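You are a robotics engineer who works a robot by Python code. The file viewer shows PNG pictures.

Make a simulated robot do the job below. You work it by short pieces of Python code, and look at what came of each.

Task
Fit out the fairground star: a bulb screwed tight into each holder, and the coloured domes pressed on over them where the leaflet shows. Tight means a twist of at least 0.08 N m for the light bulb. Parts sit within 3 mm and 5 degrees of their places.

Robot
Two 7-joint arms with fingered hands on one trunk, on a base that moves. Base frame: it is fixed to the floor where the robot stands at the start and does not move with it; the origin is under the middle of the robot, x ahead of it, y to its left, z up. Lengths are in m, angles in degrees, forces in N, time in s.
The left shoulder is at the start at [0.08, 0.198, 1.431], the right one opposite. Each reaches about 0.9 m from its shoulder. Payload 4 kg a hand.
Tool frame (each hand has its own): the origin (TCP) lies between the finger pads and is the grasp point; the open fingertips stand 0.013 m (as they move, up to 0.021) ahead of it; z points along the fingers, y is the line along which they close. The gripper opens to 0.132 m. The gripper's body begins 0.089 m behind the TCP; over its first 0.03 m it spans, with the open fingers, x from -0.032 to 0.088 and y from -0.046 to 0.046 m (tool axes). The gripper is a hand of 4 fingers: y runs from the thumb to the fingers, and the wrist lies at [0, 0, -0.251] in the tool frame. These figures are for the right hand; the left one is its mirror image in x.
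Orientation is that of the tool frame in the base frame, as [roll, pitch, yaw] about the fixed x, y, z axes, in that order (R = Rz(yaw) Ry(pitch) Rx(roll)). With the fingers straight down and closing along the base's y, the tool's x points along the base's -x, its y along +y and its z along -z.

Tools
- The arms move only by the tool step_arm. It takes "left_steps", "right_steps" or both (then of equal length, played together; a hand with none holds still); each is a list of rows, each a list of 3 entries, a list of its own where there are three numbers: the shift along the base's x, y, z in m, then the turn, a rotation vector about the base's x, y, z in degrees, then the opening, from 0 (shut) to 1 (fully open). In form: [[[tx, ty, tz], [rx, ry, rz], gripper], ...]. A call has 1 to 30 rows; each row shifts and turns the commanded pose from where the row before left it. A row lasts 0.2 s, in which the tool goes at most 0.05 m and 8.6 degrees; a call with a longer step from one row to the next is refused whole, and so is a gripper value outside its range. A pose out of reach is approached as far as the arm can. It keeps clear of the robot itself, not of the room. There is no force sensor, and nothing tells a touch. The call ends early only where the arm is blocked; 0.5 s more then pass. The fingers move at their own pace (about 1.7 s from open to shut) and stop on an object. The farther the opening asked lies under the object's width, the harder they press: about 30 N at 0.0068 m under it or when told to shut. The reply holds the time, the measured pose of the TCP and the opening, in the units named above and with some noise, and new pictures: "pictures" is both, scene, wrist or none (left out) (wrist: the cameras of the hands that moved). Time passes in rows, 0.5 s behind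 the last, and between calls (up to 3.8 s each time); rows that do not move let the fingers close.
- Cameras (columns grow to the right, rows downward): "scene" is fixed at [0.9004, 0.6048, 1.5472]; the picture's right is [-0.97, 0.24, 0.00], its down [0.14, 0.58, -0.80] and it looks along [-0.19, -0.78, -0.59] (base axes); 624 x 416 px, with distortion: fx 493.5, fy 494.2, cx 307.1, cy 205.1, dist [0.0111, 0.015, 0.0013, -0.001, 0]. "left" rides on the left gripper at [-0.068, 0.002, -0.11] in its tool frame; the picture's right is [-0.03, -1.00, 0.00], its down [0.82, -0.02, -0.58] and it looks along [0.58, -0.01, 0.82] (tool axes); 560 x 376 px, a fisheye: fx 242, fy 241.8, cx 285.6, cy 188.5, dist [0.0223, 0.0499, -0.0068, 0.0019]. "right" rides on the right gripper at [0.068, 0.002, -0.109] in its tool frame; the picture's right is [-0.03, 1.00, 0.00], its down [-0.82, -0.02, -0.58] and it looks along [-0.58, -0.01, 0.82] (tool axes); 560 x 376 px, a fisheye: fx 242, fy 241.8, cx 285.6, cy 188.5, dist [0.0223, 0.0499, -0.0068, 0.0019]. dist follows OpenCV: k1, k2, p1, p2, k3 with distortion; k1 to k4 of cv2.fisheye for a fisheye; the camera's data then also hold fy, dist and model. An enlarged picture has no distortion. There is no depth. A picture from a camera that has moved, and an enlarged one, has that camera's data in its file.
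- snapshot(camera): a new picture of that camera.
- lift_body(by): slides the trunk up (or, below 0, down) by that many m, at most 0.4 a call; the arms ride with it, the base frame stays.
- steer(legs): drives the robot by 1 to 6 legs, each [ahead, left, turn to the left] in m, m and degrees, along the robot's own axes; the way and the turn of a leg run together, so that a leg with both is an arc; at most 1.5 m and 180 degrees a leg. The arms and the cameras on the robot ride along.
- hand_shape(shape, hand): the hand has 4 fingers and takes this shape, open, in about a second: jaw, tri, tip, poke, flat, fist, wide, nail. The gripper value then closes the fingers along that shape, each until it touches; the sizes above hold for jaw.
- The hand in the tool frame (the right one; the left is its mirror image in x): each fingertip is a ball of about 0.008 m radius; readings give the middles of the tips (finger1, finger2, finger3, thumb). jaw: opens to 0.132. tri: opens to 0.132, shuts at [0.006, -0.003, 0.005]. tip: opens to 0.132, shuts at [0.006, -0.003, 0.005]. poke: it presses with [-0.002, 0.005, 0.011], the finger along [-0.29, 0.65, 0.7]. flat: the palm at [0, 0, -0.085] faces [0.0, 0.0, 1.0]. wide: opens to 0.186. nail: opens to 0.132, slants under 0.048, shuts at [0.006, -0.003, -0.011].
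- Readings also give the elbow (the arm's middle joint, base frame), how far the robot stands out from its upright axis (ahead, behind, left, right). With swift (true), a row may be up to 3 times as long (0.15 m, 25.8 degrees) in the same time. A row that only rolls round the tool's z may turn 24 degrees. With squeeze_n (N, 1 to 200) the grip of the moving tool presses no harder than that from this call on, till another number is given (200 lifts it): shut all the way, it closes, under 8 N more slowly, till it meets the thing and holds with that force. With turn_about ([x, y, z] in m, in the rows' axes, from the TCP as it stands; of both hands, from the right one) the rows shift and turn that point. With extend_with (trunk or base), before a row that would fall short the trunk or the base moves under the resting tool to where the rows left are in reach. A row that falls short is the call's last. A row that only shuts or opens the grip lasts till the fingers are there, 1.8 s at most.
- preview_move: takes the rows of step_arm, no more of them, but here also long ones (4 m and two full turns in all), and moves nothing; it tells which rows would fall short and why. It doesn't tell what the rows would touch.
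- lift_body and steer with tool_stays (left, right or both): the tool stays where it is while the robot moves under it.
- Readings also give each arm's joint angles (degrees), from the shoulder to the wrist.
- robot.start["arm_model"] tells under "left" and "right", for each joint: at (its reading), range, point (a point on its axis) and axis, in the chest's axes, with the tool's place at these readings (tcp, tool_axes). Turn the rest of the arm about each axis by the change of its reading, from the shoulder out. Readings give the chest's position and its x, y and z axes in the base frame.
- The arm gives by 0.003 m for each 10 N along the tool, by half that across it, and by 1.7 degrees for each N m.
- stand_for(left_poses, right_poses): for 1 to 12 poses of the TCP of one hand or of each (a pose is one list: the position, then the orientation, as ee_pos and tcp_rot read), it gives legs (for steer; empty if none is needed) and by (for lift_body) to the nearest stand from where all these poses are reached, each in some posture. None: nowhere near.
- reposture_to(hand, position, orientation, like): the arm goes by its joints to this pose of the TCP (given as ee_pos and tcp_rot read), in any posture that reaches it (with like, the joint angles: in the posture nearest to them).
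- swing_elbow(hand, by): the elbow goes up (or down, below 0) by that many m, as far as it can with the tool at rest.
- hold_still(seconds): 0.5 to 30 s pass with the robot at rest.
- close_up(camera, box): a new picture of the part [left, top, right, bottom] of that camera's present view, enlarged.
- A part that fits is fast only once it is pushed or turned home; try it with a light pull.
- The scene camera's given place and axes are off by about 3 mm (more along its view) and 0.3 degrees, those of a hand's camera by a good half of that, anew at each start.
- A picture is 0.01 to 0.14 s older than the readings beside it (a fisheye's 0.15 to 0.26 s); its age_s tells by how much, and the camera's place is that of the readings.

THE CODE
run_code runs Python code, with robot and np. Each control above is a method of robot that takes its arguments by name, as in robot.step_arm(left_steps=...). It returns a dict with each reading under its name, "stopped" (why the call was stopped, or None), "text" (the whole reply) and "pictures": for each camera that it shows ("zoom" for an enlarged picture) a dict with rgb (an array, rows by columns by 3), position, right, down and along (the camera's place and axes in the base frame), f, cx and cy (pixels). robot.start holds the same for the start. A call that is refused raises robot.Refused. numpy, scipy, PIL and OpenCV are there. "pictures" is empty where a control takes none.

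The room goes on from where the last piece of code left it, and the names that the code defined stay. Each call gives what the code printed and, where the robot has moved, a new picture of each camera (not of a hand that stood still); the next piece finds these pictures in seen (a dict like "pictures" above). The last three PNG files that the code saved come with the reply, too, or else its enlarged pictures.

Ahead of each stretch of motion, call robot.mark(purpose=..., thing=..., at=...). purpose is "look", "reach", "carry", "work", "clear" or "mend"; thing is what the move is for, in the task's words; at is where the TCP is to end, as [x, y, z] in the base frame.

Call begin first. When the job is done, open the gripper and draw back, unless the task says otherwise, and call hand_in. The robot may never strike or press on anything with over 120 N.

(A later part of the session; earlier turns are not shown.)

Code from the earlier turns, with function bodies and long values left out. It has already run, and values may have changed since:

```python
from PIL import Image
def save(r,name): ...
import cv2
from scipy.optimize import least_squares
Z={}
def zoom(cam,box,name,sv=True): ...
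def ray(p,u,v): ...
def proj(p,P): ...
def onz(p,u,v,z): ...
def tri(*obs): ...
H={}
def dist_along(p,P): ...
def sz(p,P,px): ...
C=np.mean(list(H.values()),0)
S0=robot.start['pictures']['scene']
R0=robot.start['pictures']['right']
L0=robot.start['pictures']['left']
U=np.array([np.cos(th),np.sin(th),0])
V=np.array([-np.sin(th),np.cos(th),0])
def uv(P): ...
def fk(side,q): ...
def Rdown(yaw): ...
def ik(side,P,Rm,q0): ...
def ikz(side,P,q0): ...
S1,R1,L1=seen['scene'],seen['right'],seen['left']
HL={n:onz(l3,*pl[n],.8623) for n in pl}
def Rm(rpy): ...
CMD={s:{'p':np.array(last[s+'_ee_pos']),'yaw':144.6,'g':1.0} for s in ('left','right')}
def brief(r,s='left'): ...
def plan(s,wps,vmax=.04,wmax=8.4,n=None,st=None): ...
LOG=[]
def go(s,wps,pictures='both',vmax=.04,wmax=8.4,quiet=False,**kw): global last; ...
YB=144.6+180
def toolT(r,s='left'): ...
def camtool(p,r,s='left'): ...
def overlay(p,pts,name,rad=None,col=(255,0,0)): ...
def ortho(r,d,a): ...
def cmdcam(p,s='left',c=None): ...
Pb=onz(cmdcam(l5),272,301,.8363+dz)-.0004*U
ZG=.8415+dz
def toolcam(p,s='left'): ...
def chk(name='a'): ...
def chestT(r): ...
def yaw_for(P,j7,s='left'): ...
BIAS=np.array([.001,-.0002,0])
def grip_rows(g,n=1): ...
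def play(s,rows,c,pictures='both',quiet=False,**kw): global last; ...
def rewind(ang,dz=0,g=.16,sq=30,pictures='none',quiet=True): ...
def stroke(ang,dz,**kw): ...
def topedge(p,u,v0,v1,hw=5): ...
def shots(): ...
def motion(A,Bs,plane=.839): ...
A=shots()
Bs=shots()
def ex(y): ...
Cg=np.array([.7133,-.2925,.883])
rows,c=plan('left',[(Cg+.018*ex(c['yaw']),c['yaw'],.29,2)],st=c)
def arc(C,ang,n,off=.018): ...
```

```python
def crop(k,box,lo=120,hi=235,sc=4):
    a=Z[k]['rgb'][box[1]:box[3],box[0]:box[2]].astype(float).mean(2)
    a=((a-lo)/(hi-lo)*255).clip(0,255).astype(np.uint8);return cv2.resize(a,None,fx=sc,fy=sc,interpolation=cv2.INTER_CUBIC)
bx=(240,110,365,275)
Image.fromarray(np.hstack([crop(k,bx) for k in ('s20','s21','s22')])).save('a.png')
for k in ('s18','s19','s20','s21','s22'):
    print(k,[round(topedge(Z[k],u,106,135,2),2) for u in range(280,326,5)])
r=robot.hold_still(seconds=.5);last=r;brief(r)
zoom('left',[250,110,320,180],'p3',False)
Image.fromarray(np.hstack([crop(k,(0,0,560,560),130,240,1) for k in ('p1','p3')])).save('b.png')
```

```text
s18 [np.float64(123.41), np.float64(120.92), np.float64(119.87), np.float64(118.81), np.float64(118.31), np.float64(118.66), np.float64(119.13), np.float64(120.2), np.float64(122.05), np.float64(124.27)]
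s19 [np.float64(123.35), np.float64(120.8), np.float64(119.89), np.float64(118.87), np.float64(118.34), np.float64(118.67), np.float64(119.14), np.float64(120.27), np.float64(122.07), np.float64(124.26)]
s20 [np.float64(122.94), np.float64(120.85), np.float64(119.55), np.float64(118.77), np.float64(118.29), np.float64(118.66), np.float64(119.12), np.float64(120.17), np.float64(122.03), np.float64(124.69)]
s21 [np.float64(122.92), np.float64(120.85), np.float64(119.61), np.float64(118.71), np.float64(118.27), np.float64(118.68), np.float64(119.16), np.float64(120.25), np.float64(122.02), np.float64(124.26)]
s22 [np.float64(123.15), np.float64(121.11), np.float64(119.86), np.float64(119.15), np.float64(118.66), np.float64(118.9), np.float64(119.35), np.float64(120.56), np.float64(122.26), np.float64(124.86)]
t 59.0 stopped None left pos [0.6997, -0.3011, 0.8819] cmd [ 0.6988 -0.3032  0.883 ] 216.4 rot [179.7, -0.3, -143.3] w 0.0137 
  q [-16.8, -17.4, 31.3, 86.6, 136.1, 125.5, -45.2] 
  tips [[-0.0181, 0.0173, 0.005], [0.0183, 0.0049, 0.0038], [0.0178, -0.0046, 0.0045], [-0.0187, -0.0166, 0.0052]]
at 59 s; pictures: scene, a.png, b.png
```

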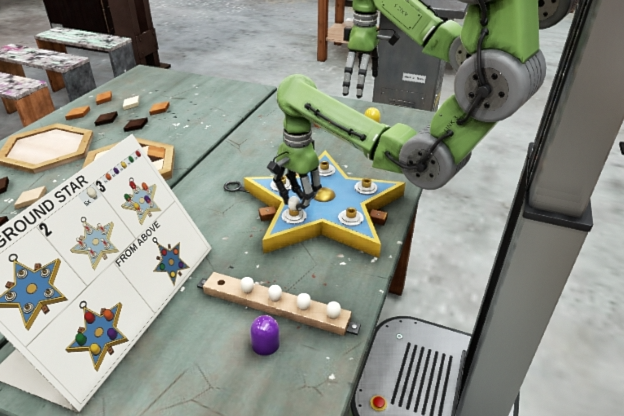

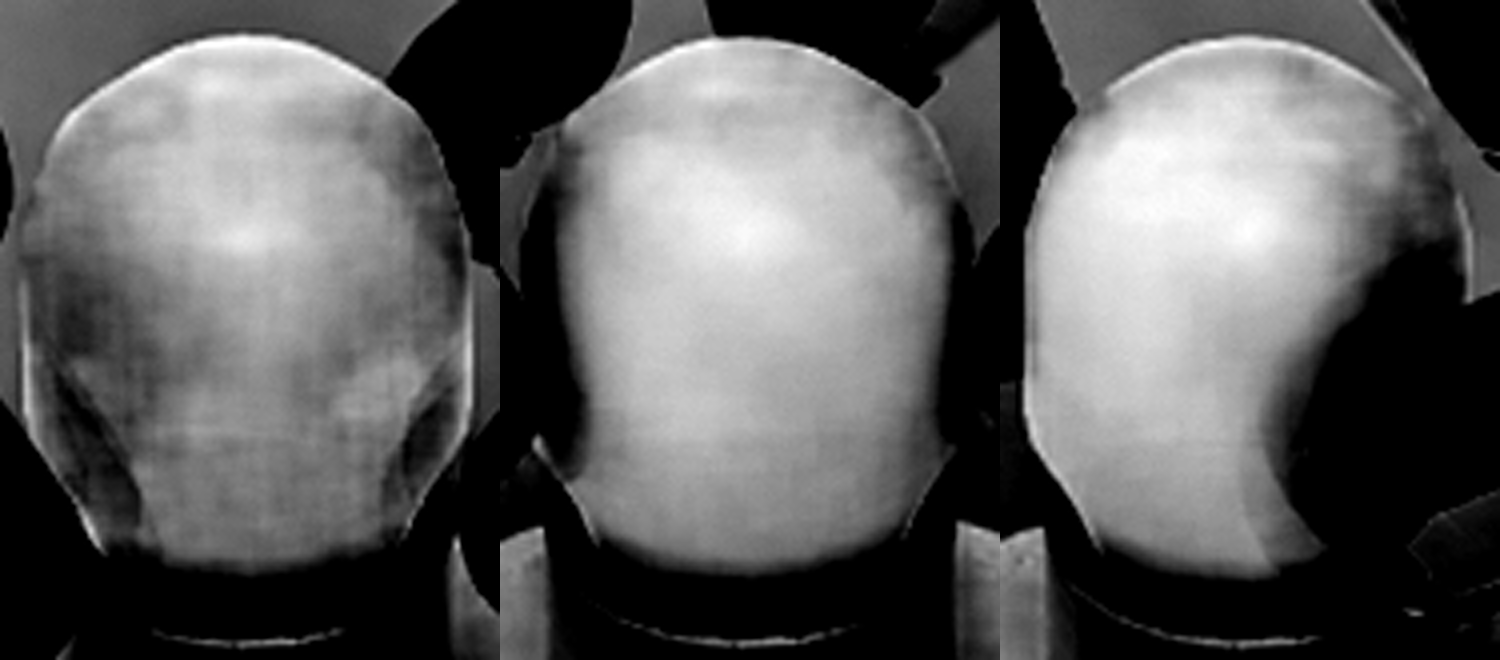

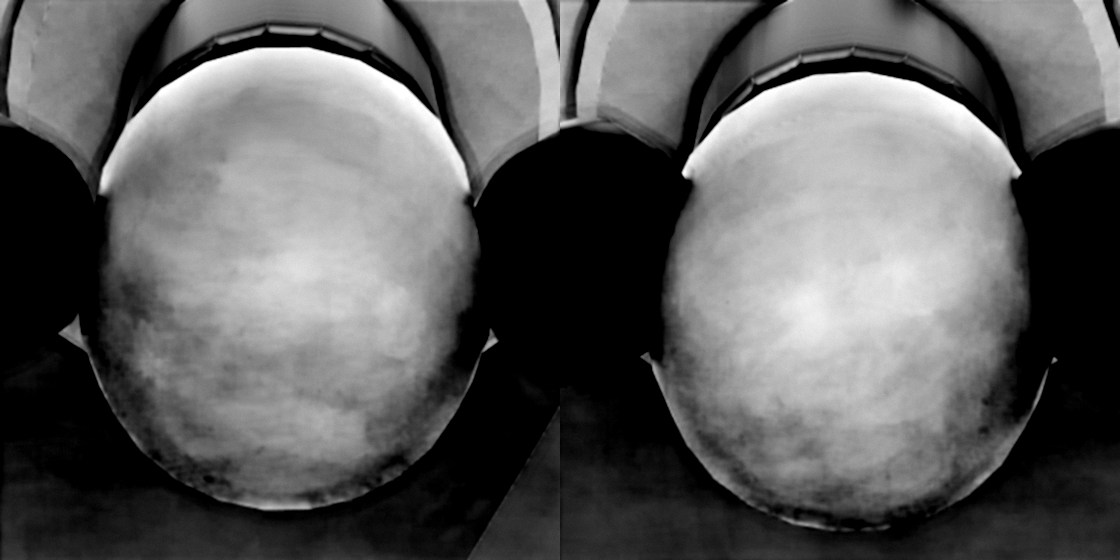

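```python
BX=[[0,90,70,170],[55,140,125,210],[360,80,430,150],[455,130,525,200],[120,10,200,90],[380,0,460,80],[480,290,550,360],[20,230,100,310]]
def motion(A,Bs,c=None):
    c=c or CMD['left'];rowsA=[];rhs=[];ids=[]
    for k,(a,b) in enumerate(zip(A,Bs)):
        ga=cv2.cvtColor(a['rgb'],cv2.COLOR_RGB2GRAY);gb=cv2.cvtColor(b['rgb'],cv2.COLOR_RGB2GRAY)
        f=cv2.goodFeaturesToTrack(ga,30,.05,15)
        if f is None: continue
        g,st,er=cv2.calcOpticalFlowPyrLK(ga,gb,f,None,winSize=(41,41),maxLevel=3)
        ca=cmdcam(a,c=c)
        for x,y,s_ in zip(f[:,0],g[:,0],st[:,0]):
            if not s_ or np.linalg.norm(x-y)>25: continue
            o,d0=ray(ca,*x);d1=ray(ca,*y)[1]
            if d0[2]>-.05: dist=3
            else:
                P=o+d0*(.839-o[2])/d0[2]
                if np.linalg.norm((P-C)[:2])<.2: dist=np.linalg.norm(P-o)
                else:
                    P=o+d0*(.797-o[2])/d0[2];dist=np.linalg.norm(P-o) if (.49<P@U<1.7 and -.6<P@V<.8) else 1.2
            P=o+d0*dist-c['p'];Pr=np.eye(3)-np.outer(d0,d0)
            sk=np.array([[0,-P[2],P[1]],[P[2],0,-P[0]],[-P[1],P[0],0]])
            rowsA.append(np.hstack([-Pr,Pr@sk])/dist);rhs.append(d1-d0);ids.append(k)
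    Aa=np.vstack(rowsA);bb=np.concatenate(rhs)
    s_=least_squares(lambda x:(Aa@x-bb)*1e3,np.zeros(6),loss='cauchy',f_scale=.15)
    print('n',len(ids),'shift mm',(s_.x[:3]*1e3).round(2),'turn deg',np.degrees(s_.x[3:]).round(3),'res mrad',np.median(abs(s_.fun)).round(3))
    return s_.x
A=shots()
c=dict(CMD['left']);c['g']=.29
r=play('left',grip_rows(.29,2),c)
Bs=shots();x=motion(A,Bs)
zoom('scene',[268,184,322,226],'s23');print([round(topedge(Z['s23'],u,106,135,2),2) for u in range(280,326,5)])
```

```text
t 60.5 stopped None left pos [0.6976, -0.3017, 0.8803] cmd [ 0.6988 -0.3032  0.883 ] 216.4 rot [179.7, -0.3, -143.3] w 0.0382 
  q [-16.9, -17.3, 31.2, 86.6, 136.1, 125.4, -45.0] 
  tips [[-0.0177, 0.027, 0.0045], [0.0177, 0.0265, 0.0045], [0.018, -0.0268, 0.0055], [-0.0193, -0.0268, 0.0047]]
n 140 shift mm [-1.2  -1.22  0.17] turn deg [-0.029  0.007  0.006] res mrad 0.357
[np.float64(123.22), np.float64(121.21), np.float64(119.95), np.float64(119.18), np.float64(118.05), np.float64(118.95), np.float64(119.15), np.float64(120.84), np.float64(122.69), np.float64(124.97)]
at 61 s; pictures: scene, left, s23.png
```

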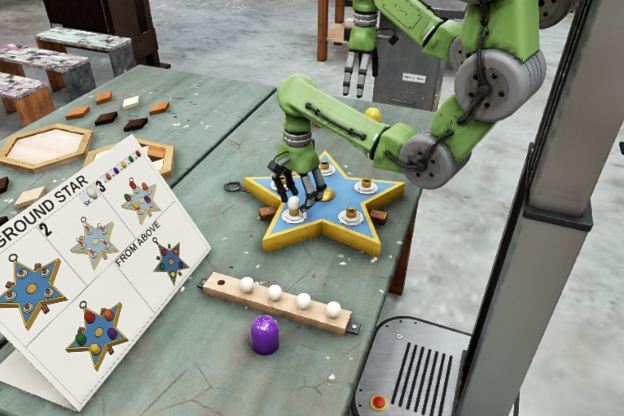

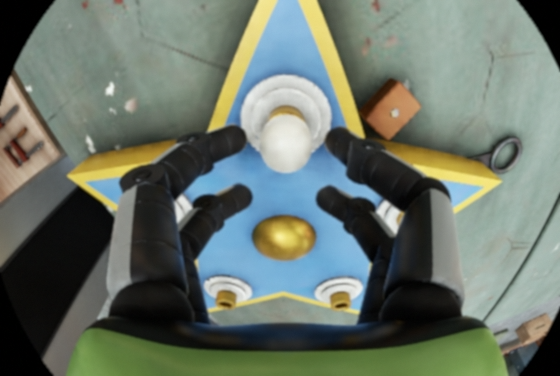

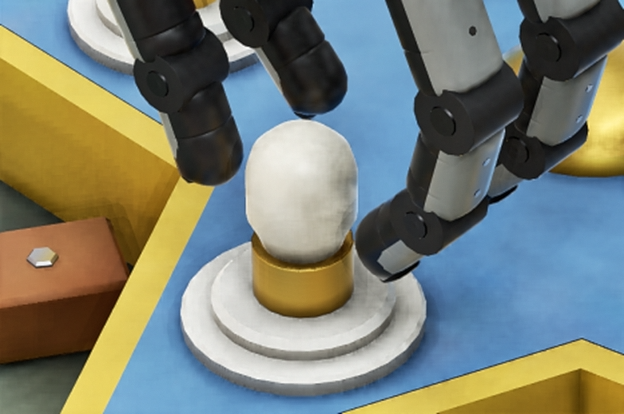

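```python
c=dict(CMD['left']);c['g']=0.
r=play('left',grip_rows(0,4),c,squeeze_n=30)
zoom('left',[250,110,320,180],'p4',False);A=shots()
zoom('scene',[268,184,322,226],'s24',False)
r=go('left',arc(Cg,27,4)+[(Cg+.018*ex(CMD['left']['yaw']-27),CMD['left']['yaw']-27,0)])
zoom('left',[250,110,320,180],'p5',False)
zoom('scene',[268,184,322,226],'s25')
for k in ('s23','s24','s25'): print(k,np.round([topedge(Z[k],u,106,135,2) for u in range(280,326,5)],2))
Image.fromarray(np.hstack([Z[k]['rgb'] for k in ('p4','p5')])).save('b.png')
```

```text
t 62.4 stopped None left pos [0.6981, -0.3018, 0.88] cmd [ 0.6988 -0.3032  0.883 ] 216.4 rot [179.7, -0.3, -143.3] w 0.0126 
  q [-16.9, -17.3, 31.2, 86.6, 136.2, 125.4, -45.0] 
  tips [[-0.0189, 0.0179, 0.0038], [0.018, 0.0039, 0.0044], [0.0179, -0.0064, 0.0038], [-0.0194, -0.017, 0.0044]]
t 63.9 stopped None left pos [0.6979, -0.2942, 0.8816] cmd [ 0.6955 -0.2954  0.883 ] 189.4 rot [-179.9, -0.1, -170.2] w 0.0132 
  q [-16.5, -20.0, 33.6, 87.1, 136.0, 125.2, -72.3] 
  tips [[-0.0181, 0.0171, 0.0044], [0.0184, 0.0025, 0.0042], [0.0179, -0.0064, 0.0038], [-0.0193, -0.0161, 0.0038]]
s23 [123.22 121.21 119.95 119.18 118.05 118.95 119.15 120.84 122.69 124.97]
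s24 [123.17 121.2  119.94 119.21 118.75 119.   119.62 120.7  122.28 124.91]
Traceback (most recent call last):
  File "code42", line 9, in <module>
    for k in ('s23','s24','s25'): print(k,np.round([topedge(Z[k],u,106,135,2) for u in range(280,326,5)],2))
                                                    ~~~~~~~^^^^^^^^^^^^^^^^^^
  File "code33", line 6, in topedge
    w=g[i-2:i+3].clip(0);return v0+(w*np.arange(i-2,i+3)).sum()/w.sum()
                                    ~^~~~~~~~~~~~~~~~~~~
ValueError: operands could not be broadcast together with shapes (0,) (5,)
at 64 s; pictures: scene, left, s25.png
```

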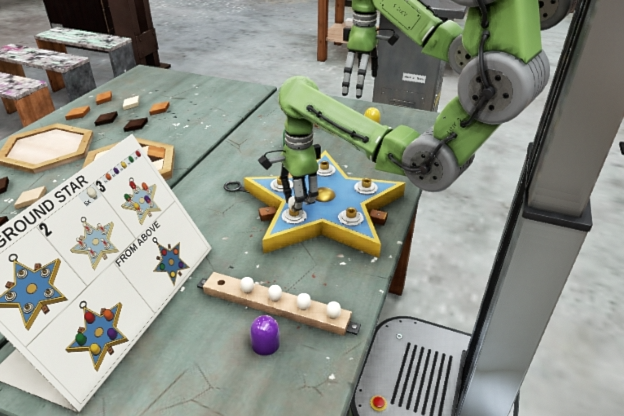

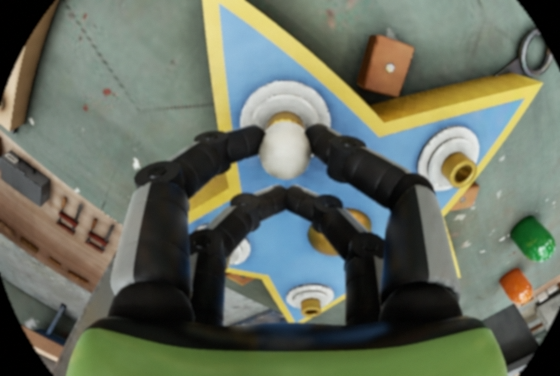

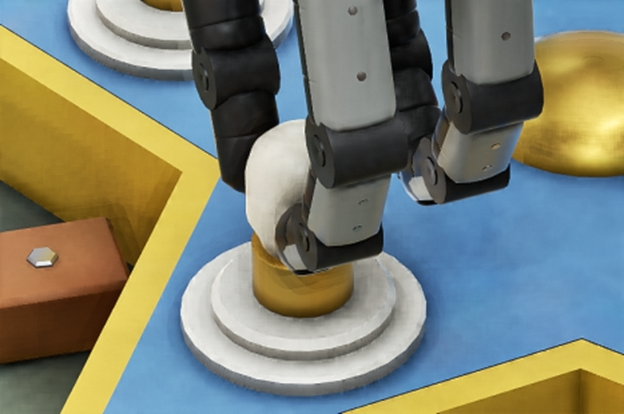

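```python
for k in ('s21','s22','s24','s25'): print(k,np.round([topedge(Z[k],u,108,135,2) for u in range(275,301,5)],2))
Image.fromarray(np.hstack([Z[k]['rgb'] for k in ('p4','p5')])).save('b.png')
zoom('left',[268,108,304,144],'p6')
```

```text
s21 [125.22 122.92 120.85 119.61 118.71 118.27]
s22 [125.82 123.15 121.11 119.86 119.15 118.66]
s24 [125.99 123.17 121.2  119.94 119.21 118.75]
s25 [125.96 123.25 121.18 119.89 119.18 118.72]
at 64 s; pictures: b.png, p6.png
```

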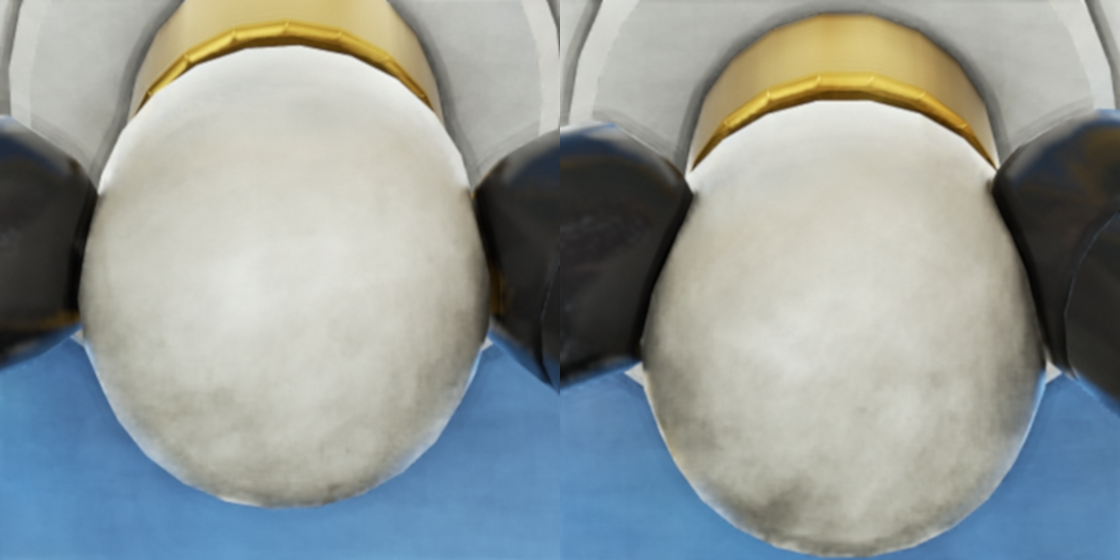

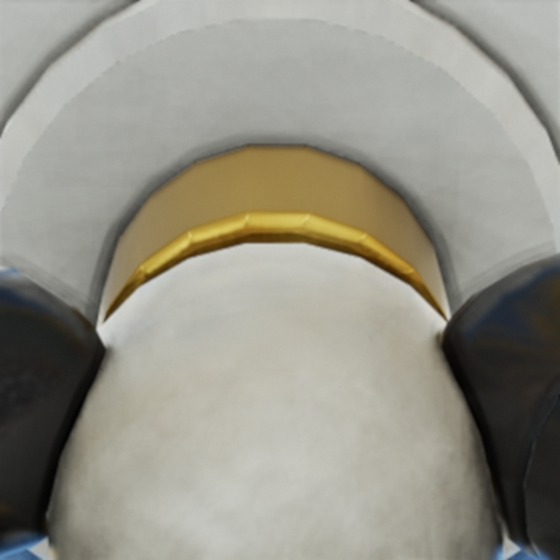

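```python
def shift(k0,k1,box):
    a=cv2.cvtColor(Z[k0]['rgb'],cv2.COLOR_RGB2GRAY).astype(np.float32);b=cv2.cvtColor(Z[k1]['rgb'],cv2.COLOR_RGB2GRAY).astype(np.float32)
    sl=np.s_[box[1]:box[3],box[0]:box[2]];W=np.eye(2,3,dtype=np.float32)
    cv2.findTransformECC(a[sl],b[sl],W,cv2.MOTION_TRANSLATION,(3,100,1e-7),None,3);return W[:,2].round(2)
for k in ('s13','s17','s18','s20','s21','s22','s23','s24','s25'):
    print(k,'base',shift('s11',k,(170,330,440,410)),'corner',shift('s11',k,(520,320,624,414)),'clamp',shift('s11',k,(10,230,120,300)))
for rr in LOG[-14:]: print(rr['t'],rr['left_width'],np.round(np.array(rr['left_fingertips'])[:,:2]*1000,1).tolist())
```

```text
s13 base [-0.14  0.12] corner [-0.04  0.06] clamp [0.02 0.02]
s17 base [-0.19  0.22] corner [0.12 0.03] clamp [0.01 0.03]
s18 base [-0.11  0.2 ] corner [0.02 0.06] clamp [0.01 0.  ]
s20 base [-0.12  0.23] corner [-0.04  0.07] clamp [ 0.16 -0.08]
s21 base [-0.05  0.05] corner [0.   0.01] clamp [ 0.02 -0.01]
s22 base [0.27 0.1 ] corner [0.04 0.03] clamp [0.   0.11]
s23 base [0.14 0.01] corner [0.06 0.14] clamp [-0.07  0.14]
s24 base [0.21 0.08] corner [0.   0.09] clamp [-0.02  0.2 ]
s25 base [0.07 0.19] corner [0.25 0.07] clamp [0.06 0.06]
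27.3 0.0 [[-18.5, 3.5], [18.0, 5.4], [18.0, -4.3], [-18.8, -5.5]]
32.3 0.0 [[-18.0, 4.9], [18.2, 4.9], [18.0, -4.3], [-19.1, -4.2]]
36.0 0.0 [[-18.0, 4.9], [18.0, 5.4], [18.3, -4.1], [-18.6, -3.6]]
40.9 0.0 [[-18.5, 5.6], [18.0, 5.1], [18.0, -6.3], [-19.2, -5.8]]
43.0 0.0 [[-18.5, 5.6], [17.9, 5.2], [18.1, -4.7], [-19.1, -4.0]]
44.9 0.0 [[-18.5, 5.6], [17.9, 5.2], [18.0, -5.8], [-19.0, -5.1]]
50.0 0.0 [[-17.8, 4.9], [17.9, 5.2], [18.0, -5.8], [-18.6, -6.5]]
52.2 0.0 [[-17.8, 5.6], [17.9, 5.2], [17.8, -5.1], [-18.2, -6.1]]
53.9 0.0201 [[-17.7, 19.7], [17.8, 19.6], [18.2, -18.5], [-18.5, -18.3]]
56.8 0.0157 [[-17.9, 19.7], [17.6, 9.3], [18.5, -8.8], [-17.7, -19.0]]
58.5 0.0138 [[-18.1, 17.3], [18.3, 4.9], [17.8, -4.6], [-18.7, -16.6]]
60.5 0.0382 [[-17.7, 27.0], [17.7, 26.5], [18.0, -26.8], [-19.3, -26.8]]
62.4 0.0126 [[-18.9, 17.9], [18.0, 3.9], [17.9, -6.4], [-19.4, -17.0]]
63.9 0.0132 [[-18.1, 17.1], [18.4, 2.5], [17.9, -6.4], [-19.3, -16.1]]
at 64 s; pictures: none, as the robot has not moved
```

```python
BX=[[0,130,70,210],[100,10,200,90],[355,30,425,110],[420,120,500,190],[470,30,550,110],[490,210,560,300],[40,220,110,300],[180,0,260,70]]
A=shots()
c=dict(CMD['left']);c['g']=.29
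robot.mark(purpose='clear',thing='bulb',at=[*CMD['left']['p'][:2],.93])
r=play('left',grip_rows(.29,2),c)
Bs=shots();x=motion(A,Bs);print('tool frame',Rdown(c['yaw']).T@x[:3]*1e3)
zoom('scene',[268,184,322,226],'s26');zoom('left',[250,110,320,180],'p7')
print(np.round([topedge(Z['s26'],u,108,135,2) for u in range(275,301,5)],2))
```

```text
t 65.4 stopped None left pos [0.6939, -0.294, 0.8826] cmd [ 0.6955 -0.2954  0.883 ] 189.4 rot [180.0, -0.2, -170.5] w 0.0393 
  q [-16.7, -20.1, 33.7, 87.0, 136.0, 125.5, -72.4] 
  tips [[-0.0178, 0.0286, 0.0054], [0.0179, 0.0275, 0.0055], [0.0176, -0.0266, 0.0052], [-0.019, -0.0268, 0.0052]]
n 114 shift mm [-3.6   0.12  0.52] turn deg [ 0.061  0.066 -0.348] res mrad 0.27
tool frame [ 3.53616825  0.71000096 -0.52001816]
[125.86 123.15 121.24 119.89 119.21 118.8 ]
at 65 s; pictures: scene, left, s26.png, p7.png
```

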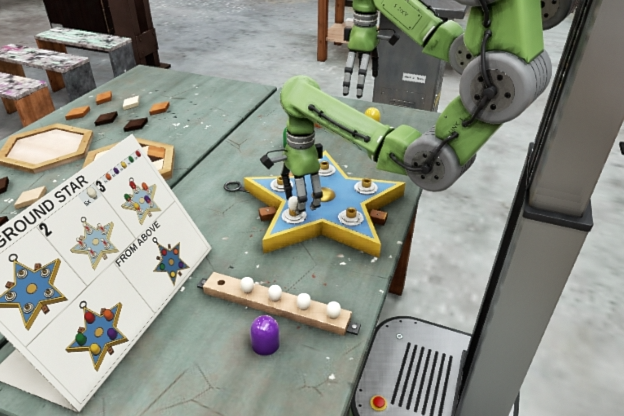

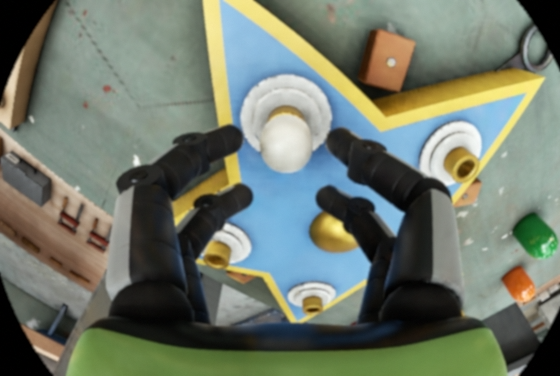

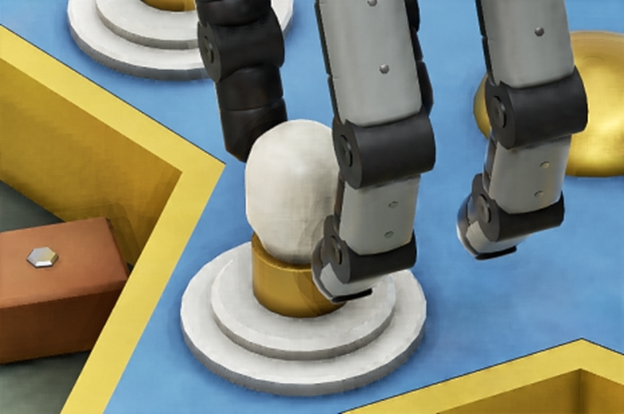

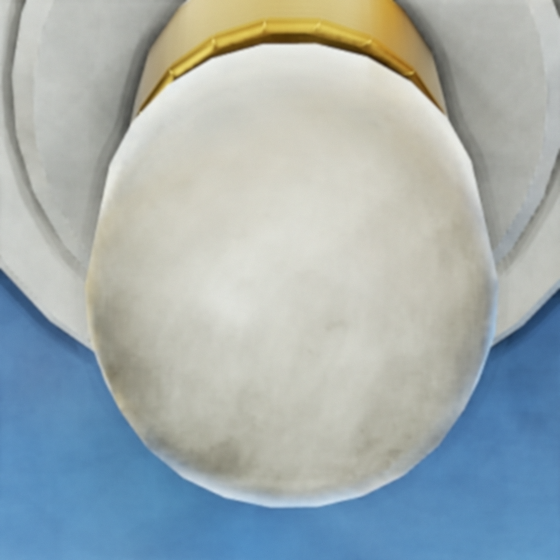

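```python
def zoom_at(cam,P,half,name,sv=True,s='left'):
    base=cmdcam(L0,s) if cam=='left' else (cmdcam(R0,s) if cam=='right' else S0)
    u,v=proj(base,P)[0];hw=half*(1.5 if cam=='scene' else 1)
    return zoom(cam,[int(round(u-hw)),int(round(v-half)),int(round(u+hw)),int(round(v+half))],name,sv)
def find_bulb(P,zc):
    p=zoom_at('left',[P[0],P[1],zc],32,'fb',False);hsv=cv2.cvtColor(cv2.GaussianBlur(p['rgb'],(0,0),1.5),cv2.COLOR_RGB2HSV)
    a=cv2.GaussianBlur(p['rgb'],(0,0),2).astype(float).mean(2)
    # radial search for the bright-to-dark rim
    c=np.array([280.,280.])
    from scipy.ndimage import map_coordinates
    for it in range(3):
        pts=[]
        for t in np.linspace(0,2*np.pi,90,endpoint=False):
            rr=np.arange(100,215,1.);xy=c[:,None]+np.outer([np.cos(t),np.sin(t)],rr)
            g=np.gradient(map_coordinates(a,xy[::-1],order=1,mode='nearest'));pts.append(xy[:,np.argmin(g)])
        pts=np.array(pts,np.float32);e=cv2.fitEllipse(pts);c=np.array(e[0])
    im=p['rgb'].copy();cv2.ellipse(im,e,(255,0,0),1);Image.fromarray(im).save('fb.png')
    return onz(cmdcam(p),c[0],c[1],zc)
DB=np.array([-.0497,.0350,0])
def to_bulb(i,zclear=.925):
    P=Pb+i*DB;c=CMD['left']
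    robot.mark(purpose='reach',thing='bulb',at=[P[0],P[1],ZG])
    y1=c['yaw']+.8*(YB-c['yaw'])
    mid=c['p']+.85*(P-c['p']);mid[2]=zclear
    r=go('left',[([*c['p'][:2],zclear],c['yaw'],.29,2),(mid,y1,.29),([P[0],P[1],.895],YB,.29,4)],pictures='wrist')
    dz=CMD['left']['p'][2]-r['left_ee_pos'][2]
    Q=find_bulb(P,.8363+np.clip(dz,-.002,.002)*.6)-.0006*U;print('bulb',Q.round(4),'expected',P.round(4));return Q
Q=to_bulb(1)
```

```text
t 69.9 stopped None left pos [0.8487, -0.1005, 0.8941] cmd [ 0.848  -0.1016  0.895 ] 324.6 rot [-179.9, -0.1, -35.2] w 0.0389 
  q [25.6, -8.0, 21.6, 90.9, 132.0, 131.5, 16.6] 
  tips [[-0.0188, 0.027, 0.0047], [0.0179, 0.0275, 0.0055], [0.0176, -0.0266, 0.0052], [-0.019, -0.0268, 0.0052]]
bulb [ 0.8495 -0.1047  0.8368] expected [ 0.848  -0.1016  0.8376]
at 70 s; pictures: scene, left, fb.png
```

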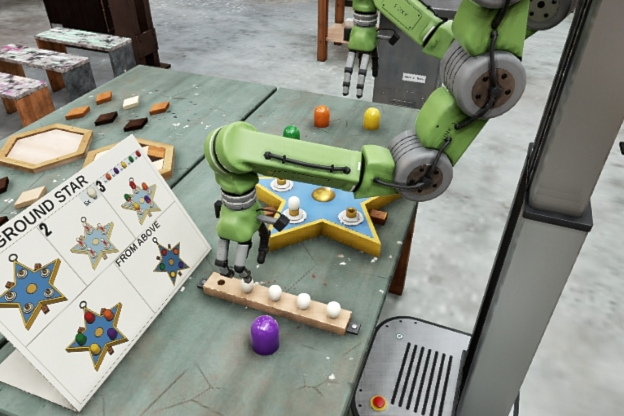

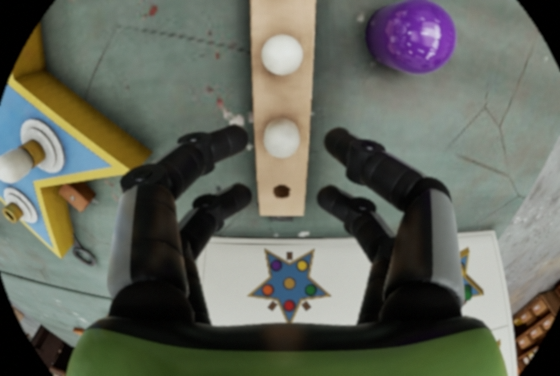

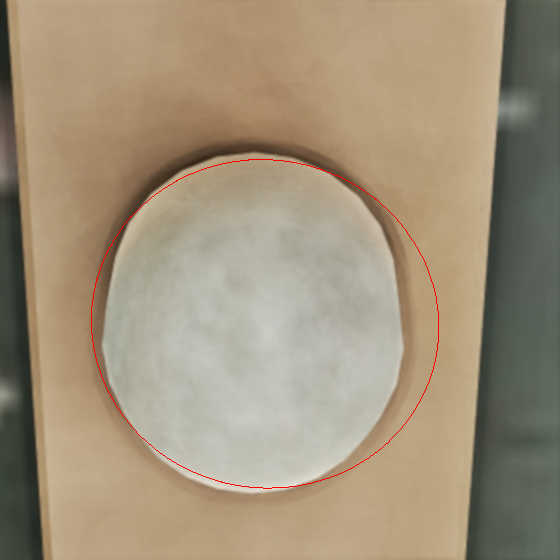

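```python
from scipy.ndimage import map_coordinates
def fit_bulb(p):
    a=cv2.GaussianBlur(p['rgb'],(0,0),2).astype(float);b=a[:,:,2]
    m=((b/(a[:,:,0]+1))>.86)&(a.mean(2)>140);m=cv2.morphologyEx(m.astype(np.uint8),cv2.MORPH_OPEN,np.ones((15,15),np.uint8))
    n,lab,st,ce=cv2.connectedComponentsWithStats(m);c=ce[1+np.argmax(st[1:,4])]
    a=a.mean(2)
    for it in range(3):
        pts=[]
        for t in np.linspace(0,2*np.pi,90,endpoint=False):
            rr=np.arange(120,195,1.);xy=c[:,None]+np.outer([np.cos(t),np.sin(t)],rr)
            g=np.gradient(map_coordinates(a,xy[::-1],order=1,mode='nearest'));pts.append(xy[:,np.argmin(g)])
        pts=np.array(pts)
        s_=least_squares(lambda x:(np.hypot((pts[:,0]-x[0])/x[2],(pts[:,1]-x[1])/x[3])-1)*150,[*c,150,168],loss='cauchy',f_scale=2).x;c=s_[:2]
    im=p['rgb'].copy();cv2.ellipse(im,(tuple(c),(2*s_[2],2*s_[3]),0),(255,0,0),1);Image.fromarray(im).save('fb.png');return c
def find_bulb(P,zc):
    p=zoom_at('left',[P[0],P[1],zc],32,'fb',False);c=fit_bulb(p);print('px',c.round(1));return onz(cmdcam(p),c[0],c[1],zc)
Q=find_bulb(Pb+DB,.8368)-.0006*U;print(Q)
def take_bulb(Q,n,yaw):
    go('left',[([Q[0],Q[1],.862],YB,.22,2),([Q[0],Q[1],ZG],YB,.16,2)],pictures='none',quiet=True)
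    c=dict(CMD['left']);c['g']=0.
    r=play('left',grip_rows(0,2),c,pictures='none',squeeze_n=12);zg=r['left_ee_pos'][2]
    P=HL[n]+(Cg-HL['green'])*[1,1,0]
    robot.mark(purpose='carry',thing='bulb',at=[P[0],P[1],.89])
    r=go('left',[([Q[0],Q[1],ZG+.02],YB,0,3),([Q[0],Q[1],ZG+.07],YB+10,0,2),([*(Q+.25*(P-Q))[:2],.95],YB+10+.25*(yaw-YB-10),0),([P[0],P[1],.96],yaw,0)])
    zoom_at('left',[P[0],P[1],.855],35,'h');chk('c0')
    return zg
print(HL, Cg-HL['green'])
```

```text
px [252.7 322.4]
[ 0.84882089 -0.10554714  0.8368    ]
{'red': array([ 0.71589118, -0.42403061,  0.8623    ]), 'orange': array([ 0.59106762, -0.4685601 ,  0.8623    ]), 'purple': array([ 0.51205047, -0.36320969,  0.8623    ]), 'yellow': array([ 0.58687144, -0.25399301,  0.8623    ]), 'green': array([ 0.71342759, -0.29146562,  0.8623    ])} [-0.00012759 -0.00103438  0.0207    ]
at 70 s; pictures: fb.png
```

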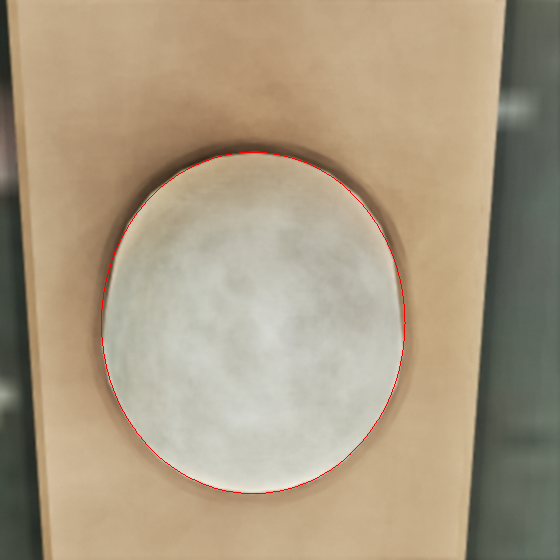

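```python
r=robot.hold_still(seconds=.5);last=r;print(r['text'])
Q=find_bulb(Pb+DB,.8368)-.0006*U;print(Q, Z['fb']['position'],Z['fb']['along'],cmdcam(Z['fb'])['position'],cmdcam(Z['fb'])['along'])
```

```text
t: 70.4
left_ee_pos: [0.8488, -0.1003, 0.8945]
left_tcp_rot: [-179.9, -0.1, -35.3]
left_width: 0.0389
left_shape: jaw
left_fingertips: [[-0.0188, 0.027, 0.0047], [0.0179, 0.0275, 0.0055], [0.0176, -0.0266, 0.0052], [-0.019, -0.0268, 0.0052]]
left_joint angles: [25.6, -8.1, 21.7, 90.9, 131.9, 131.6, 16.4]
left_elbow: [0.5466, -0.0464, 1.1071]
right_ee_pos: [0.4612, -0.588, 1.0286]
right_tcp_rot: [-180.0, 0.0, 144.6]
right_width: 0.132
right_shape: jaw
right_fingertips: [[0.018, 0.0746, 0.0049], [-0.0179, 0.0736, 0.0052], [-0.0173, -0.0742, 0.005], [0.0176, -0.074, 0.0052]]
right_joint angles: [14.1, -38.9, 70.0, 86.6, 107.1, 162.5, 3.0]
right_elbow: [0.277, -0.3682, 1.1697]
trunk travel left (down, up): [-0.835, 0.005]
robot x, y, heading: [0.3151, -0.1492, -35.5]
stands out: [0.457, 0.275, 0.417, 0.353]
chest position: [0.318, -0.1528, 1.4248]
chest axes: [[0.8143, -0.5805, -0.0013], [0.5805, 0.8143, -0.0003], [0.0013, -0.0006, 1.0]]
px [257.6 311.2]
[ 0.84817671 -0.10457346  0.8368    ] [ 0.7924 -0.0613  1.004 ] [ 0.4808 -0.3228 -0.8152] [ 0.79104045 -0.06282499  1.006     ] [ 0.47691945 -0.32262662 -0.81759397]
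at 70 s; pictures: scene, fb.png
```

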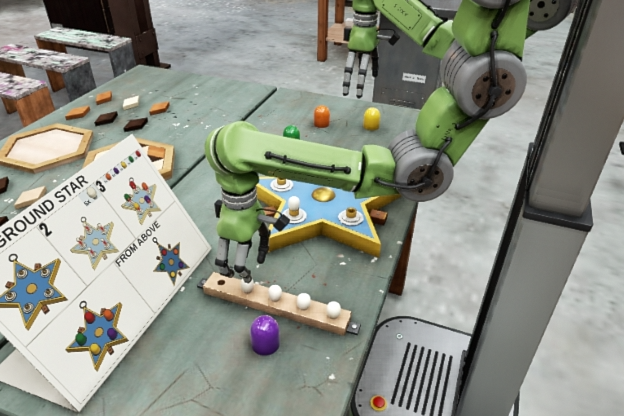

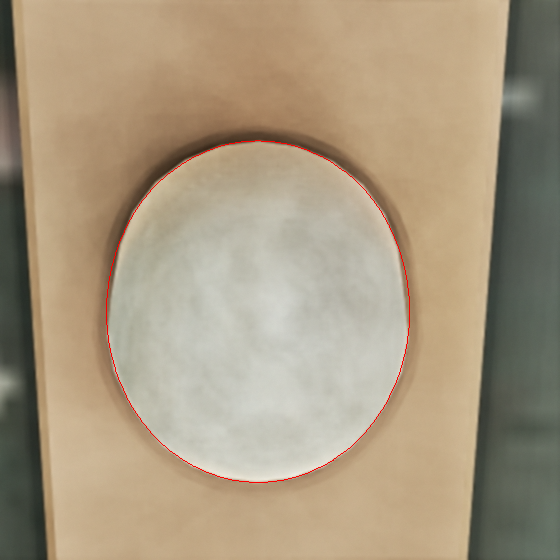

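```python
def take_bulb(Q,n,yaw):
    go('left',[([Q[0],Q[1],.862],YB,.22,2),([Q[0],Q[1],ZG],YB,.16,2)],pictures='none',quiet=True)
    c=dict(CMD['left']);c['g']=0.
    r=play('left',grip_rows(0,2),c,pictures='none',squeeze_n=12);zg=r['left_ee_pos'][2]
    P=HL[n]+(Cg-HL['green'])*[1,1,0]
    robot.mark(purpose='carry',thing='bulb',at=[P[0],P[1],.89])
    r=go('left',[([Q[0],Q[1],ZG+.02],YB,0,3),([Q[0],Q[1],ZG+.07],YB+10,0,2),([*(Q+.25*(P-Q))[:2],.95],YB+10+.25*(yaw-YB-10),0),([*(Q+.97*(P-Q))[:2],.962],yaw-3,0),([P[0],P[1],.96],yaw,0),([P[0],P[1],.96],yaw,0)])
    chk('c0');zoom_at('left',[P[0],P[1],.855],35,'h')
    return zg
zg=take_bulb(Q,'yellow',414.)
```

```text
t 72.9 stopped None left pos [0.8466, -0.1018, 0.8418] cmd [ 0.8482 -0.1046  0.8428] 324.6 rot [-179.9, -0.1, -35.3] w 0.0001 
  q [25.1, -5.0, 14.5, 86.3, 140.4, 117.6, 25.4] 
  tips [[-0.0184, 0.0052, 0.0054], [0.0179, 0.0054, 0.0045], [0.0182, -0.005, 0.0052], [-0.0182, -0.006, 0.0049]]
t 76.8 stopped None left pos [0.5855, -0.2521, 0.9596] cmd [ 0.5867 -0.255   0.96  ] 414.0 rot [179.8, -0.1, 54.1] w 0.0001 
  q [-32.0, -25.3, 17.7, 123.5, 112.6, 156.3, 144.3] 
  tips [[-0.0184, 0.0052, 0.0054], [0.0179, 0.0054, 0.0045], [0.0182, -0.005, 0.0052], [-0.0182, -0.006, 0.0049]]
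at 77 s; pictures: scene, left, c0.png, h.png
```

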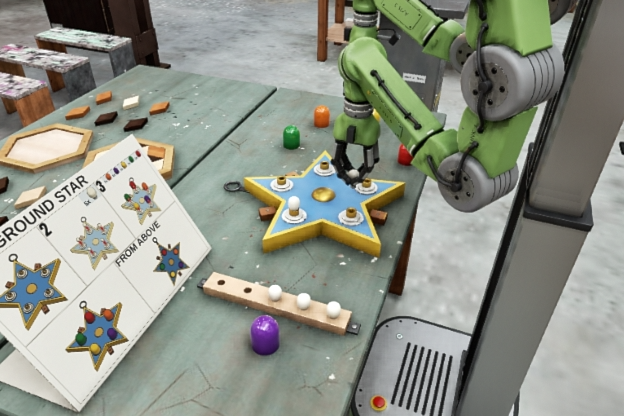

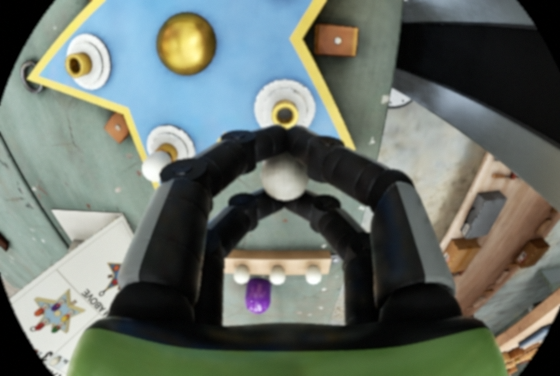

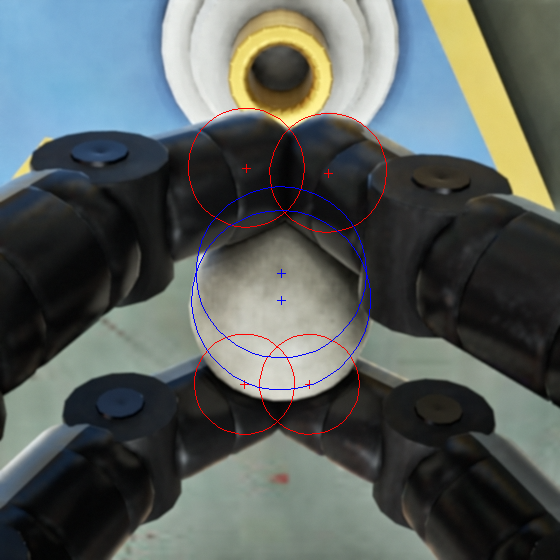

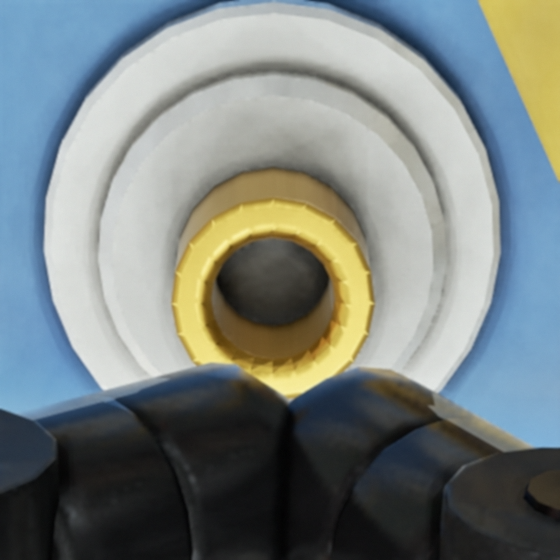

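```python
def holder_off(px,key='h'):
    t,R=toolT(last);o=onz(toolcam(Z[key]),*px,t[2]-.8623)-BIAS;d=R@o;print('offset',d.round(4));return CMD['left']['p']+[d[0],d[1],0]
def views(n,tag=''):
    zoom_at('scene',H[n]+[0,0,.012],21,'s'+n+tag)
    try:
        u,v=proj(R1,HL[n]+[0,0,.005])[0]
        if u<560 and v>0: zoom('right',[int(min(u+35,560))-70,max(int(v)-35,0),int(min(u+35,560)),max(int(v)-35,0)+70],'r'+n+tag)
    except Exception as e: print(e)
P=holder_off((274,299.5));Y=CMD['left']['yaw']
r=go('left',[([P[0],P[1],.92],Y,0,2),([P[0],P[1],.901],Y,0,3)])
views('yellow');zoom('left',[235,85,335,185],'l13')
```

```text
offset [-0.0006 -0.0023 -0.0973]
t 78.8 stopped None left pos [0.5858, -0.256, 0.9003] cmd [ 0.5861 -0.2573  0.901 ] 414.0 rot [179.9, -0.1, 54.1] w 0.0001 
  q [-32.3, -20.0, 4.2, 121.6, 130.0, 134.3, 162.0] 
  tips [[-0.0184, 0.0052, 0.0054], [0.0179, 0.0054, 0.0045], [0.0182, -0.005, 0.0052], [-0.0182, -0.006, 0.0049]]
at 79 s; pictures: scene, left, syellow.png, ryellow.png, l13.png
```

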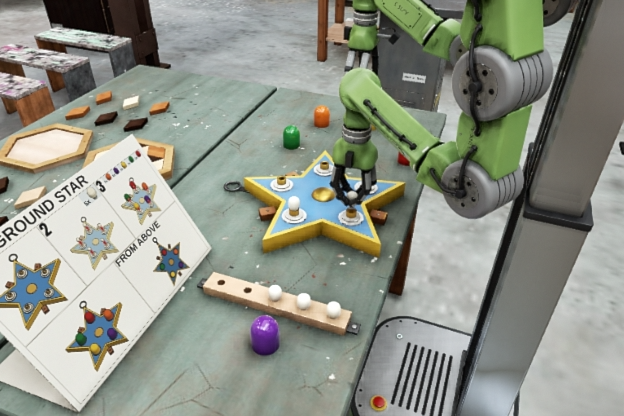

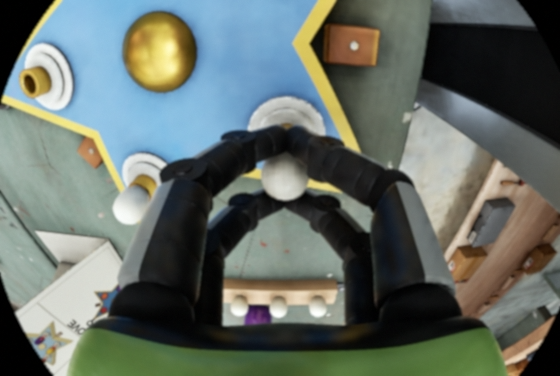

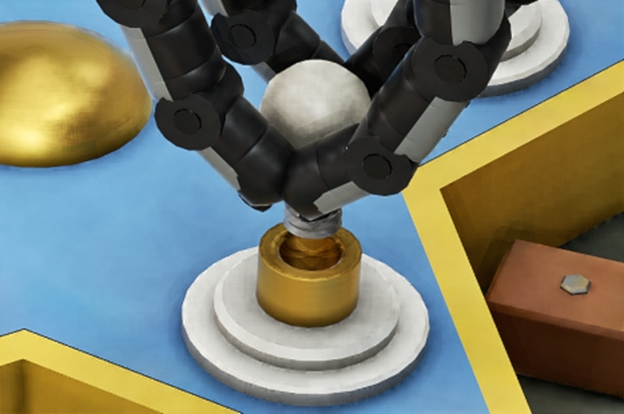

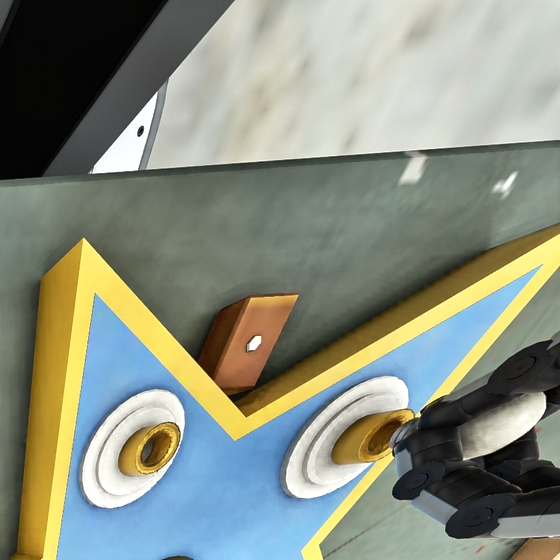

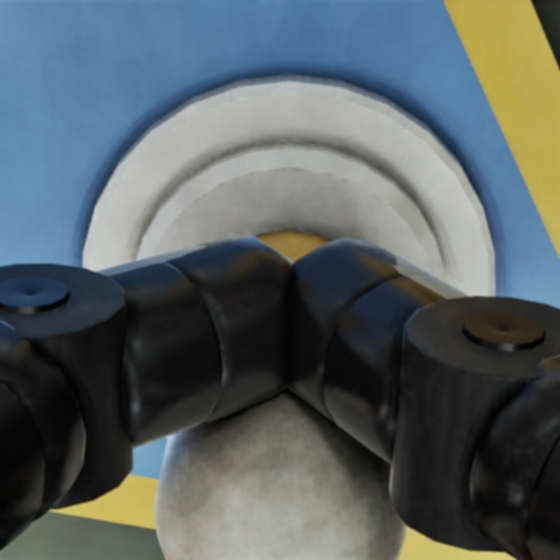

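```python
def topv(key,n):
    """height of the bulb top from the scene zoom, in mm over a fixed level"""
    p=Z[key];best=None
    u,v=proj(p,[H[n]+[0,0,.028]])[0];u2,v2=proj(p,[H[n]+[0,0,.029]])[0];k=v-v2
    a=p['rgb'][:,int(u)-3:int(u)+4].astype(float).mean(1);w=(a.min(1)>125)&(np.ptp(a,axis=1)<30)&(a[:,0]>=a[:,2]-3)
    vv=int(v)-10
    while not w[vv]: vv-=1
    while w[vv]: vv-=1
    e=topedge(p,u,vv-7,vv+9,3);return round(e,2),round((v-e)/k,2)
robot.mark(purpose='work',thing='bulb',at=[P[0],P[1],.883])
r=go('left',[([P[0],P[1],.889],Y,0,5)],pictures='none')
zoom_at('scene',H['yellow']+[0,0,.012],21,'y0')
r=stroke(332,-.002)
zoom_at('scene',H['yellow']+[0,0,.012],21,'y1')
for k in ('syellow','y0','y1'):
    try: print(k,topv(k,'yellow'))
    except Exception as e: print(k,e)
zoom_at('scene',H['green']+[0,0,.012],21,'g1',False);print('green',topv('g1','green'))
```

```text
t 80.0 stopped None left pos [0.5854, -0.2538, 0.8894] cmd [ 0.5861 -0.2573  0.889 ] 414.0 rot [179.8, -0.2, 54.1] w 0.0001 
  q [-32.4, -19.7, 2.9, 120.6, 132.3, 130.7, 164.4] 
  tips [[-0.0184, 0.0052, 0.0054], [0.0179, 0.0054, 0.0045], [0.0182, -0.005, 0.0052], [-0.0182, -0.006, 0.0049]]
t 83.9 stopped None left pos [0.585, -0.2537, 0.8873] cmd [ 0.5861 -0.2573  0.887 ] 82.0 rot [179.9, -0.5, 82.0] w 0.0001 
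  q [-32.4, -35.2, 31.5, 103.3, 136.3, 124.3, -163.7] 
  tips [[-0.0184, 0.0052, 0.0054], [0.0179, 0.0054, 0.0045], [0.0182, -0.005, 0.0052], [-0.0196, -0.0048, 0.0056]]
syellow (np.float64(59.07), np.float64(25.15))
y0 (np.float64(97.98), np.float64(14.08))
y1 (np.float64(106.82), np.float64(11.57))
green (np.float64(129.01), np.float64(6.29))
at 84 s; pictures: scene, left, y0.png, y1.png
```

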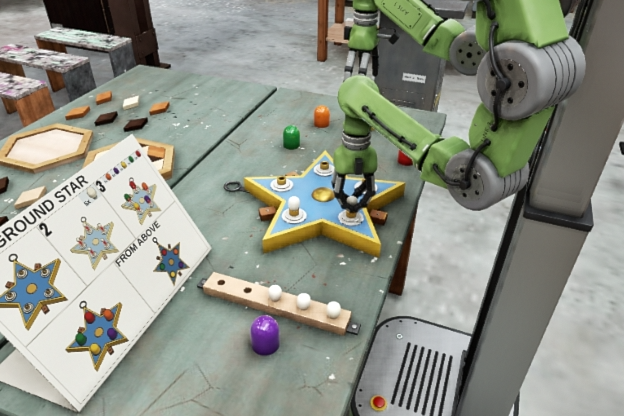

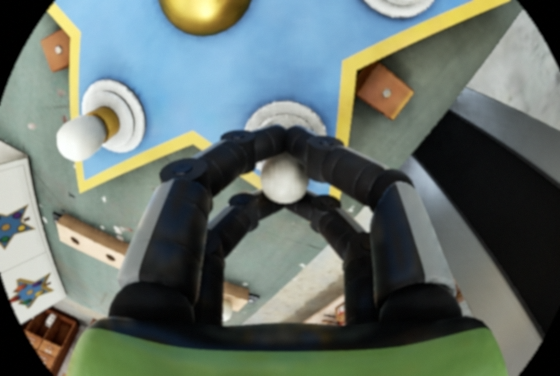

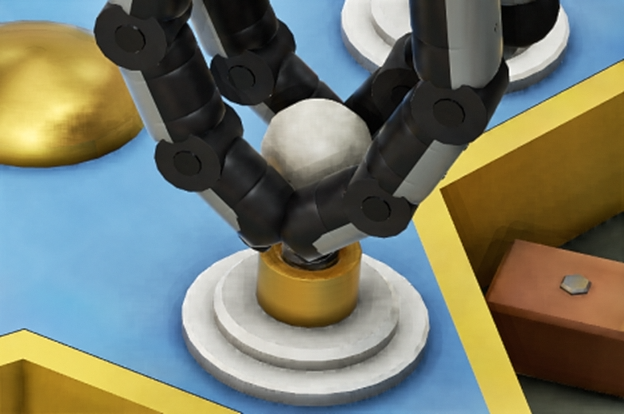

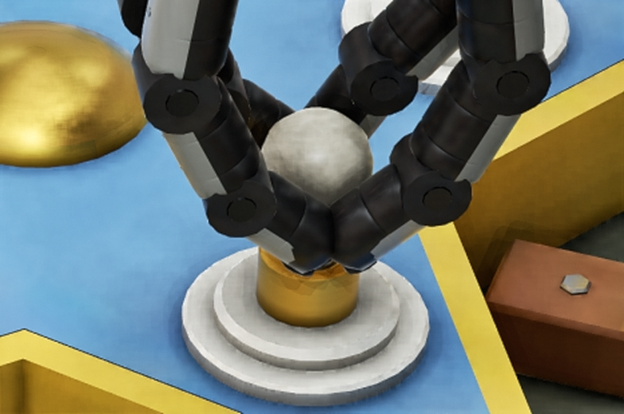

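```python
def two_strokes(n):
    for i in range(2):
        rewind(330,dz=-.0003,sq=12)
        r=stroke(330,-.0022,pictures='both' if i else 'none')
        zoom_at('scene',H[n]+[0,0,.012],21,n+str(i+2),i==1)
        try: print(topv(n+str(i+2),n))
        except Exception as e: print(e)
    chk('c1')
two_strokes('yellow')
```

```text
t 93.0 stopped None left pos [0.586, -0.2546, 0.885] cmd [ 0.5861 -0.2573  0.8845] 82.0 rot [179.9, -0.1, 81.7] w 0.0001 
  q [-32.1, -37.1, 34.6, 102.0, 137.0, 123.6, -163.7] 
  tips [[-0.0184, 0.0052, 0.0054], [0.0177, 0.0044, 0.0041], [0.0176, -0.0067, 0.0039], [-0.0198, -0.0057, 0.005]]
(np.float64(115.88), np.float64(8.99))
t 102.0 stopped None left pos [0.5848, -0.2549, 0.8796] cmd [ 0.5861 -0.2573  0.882 ] 82.0 rot [-180.0, -0.2, 81.6] w 0.0001 
  q [-32.3, -38.7, 37.6, 99.6, 137.6, 122.3, -162.8] 
  tips [[-0.0184, 0.0057, 0.0035], [0.0188, 0.0054, 0.0036], [0.0178, -0.0053, 0.0052], [-0.0192, -0.0053, 0.0041]]
(np.float64(124.91), np.float64(6.43))
at 102 s; pictures: scene, left, yellow3.png, c1.png
```

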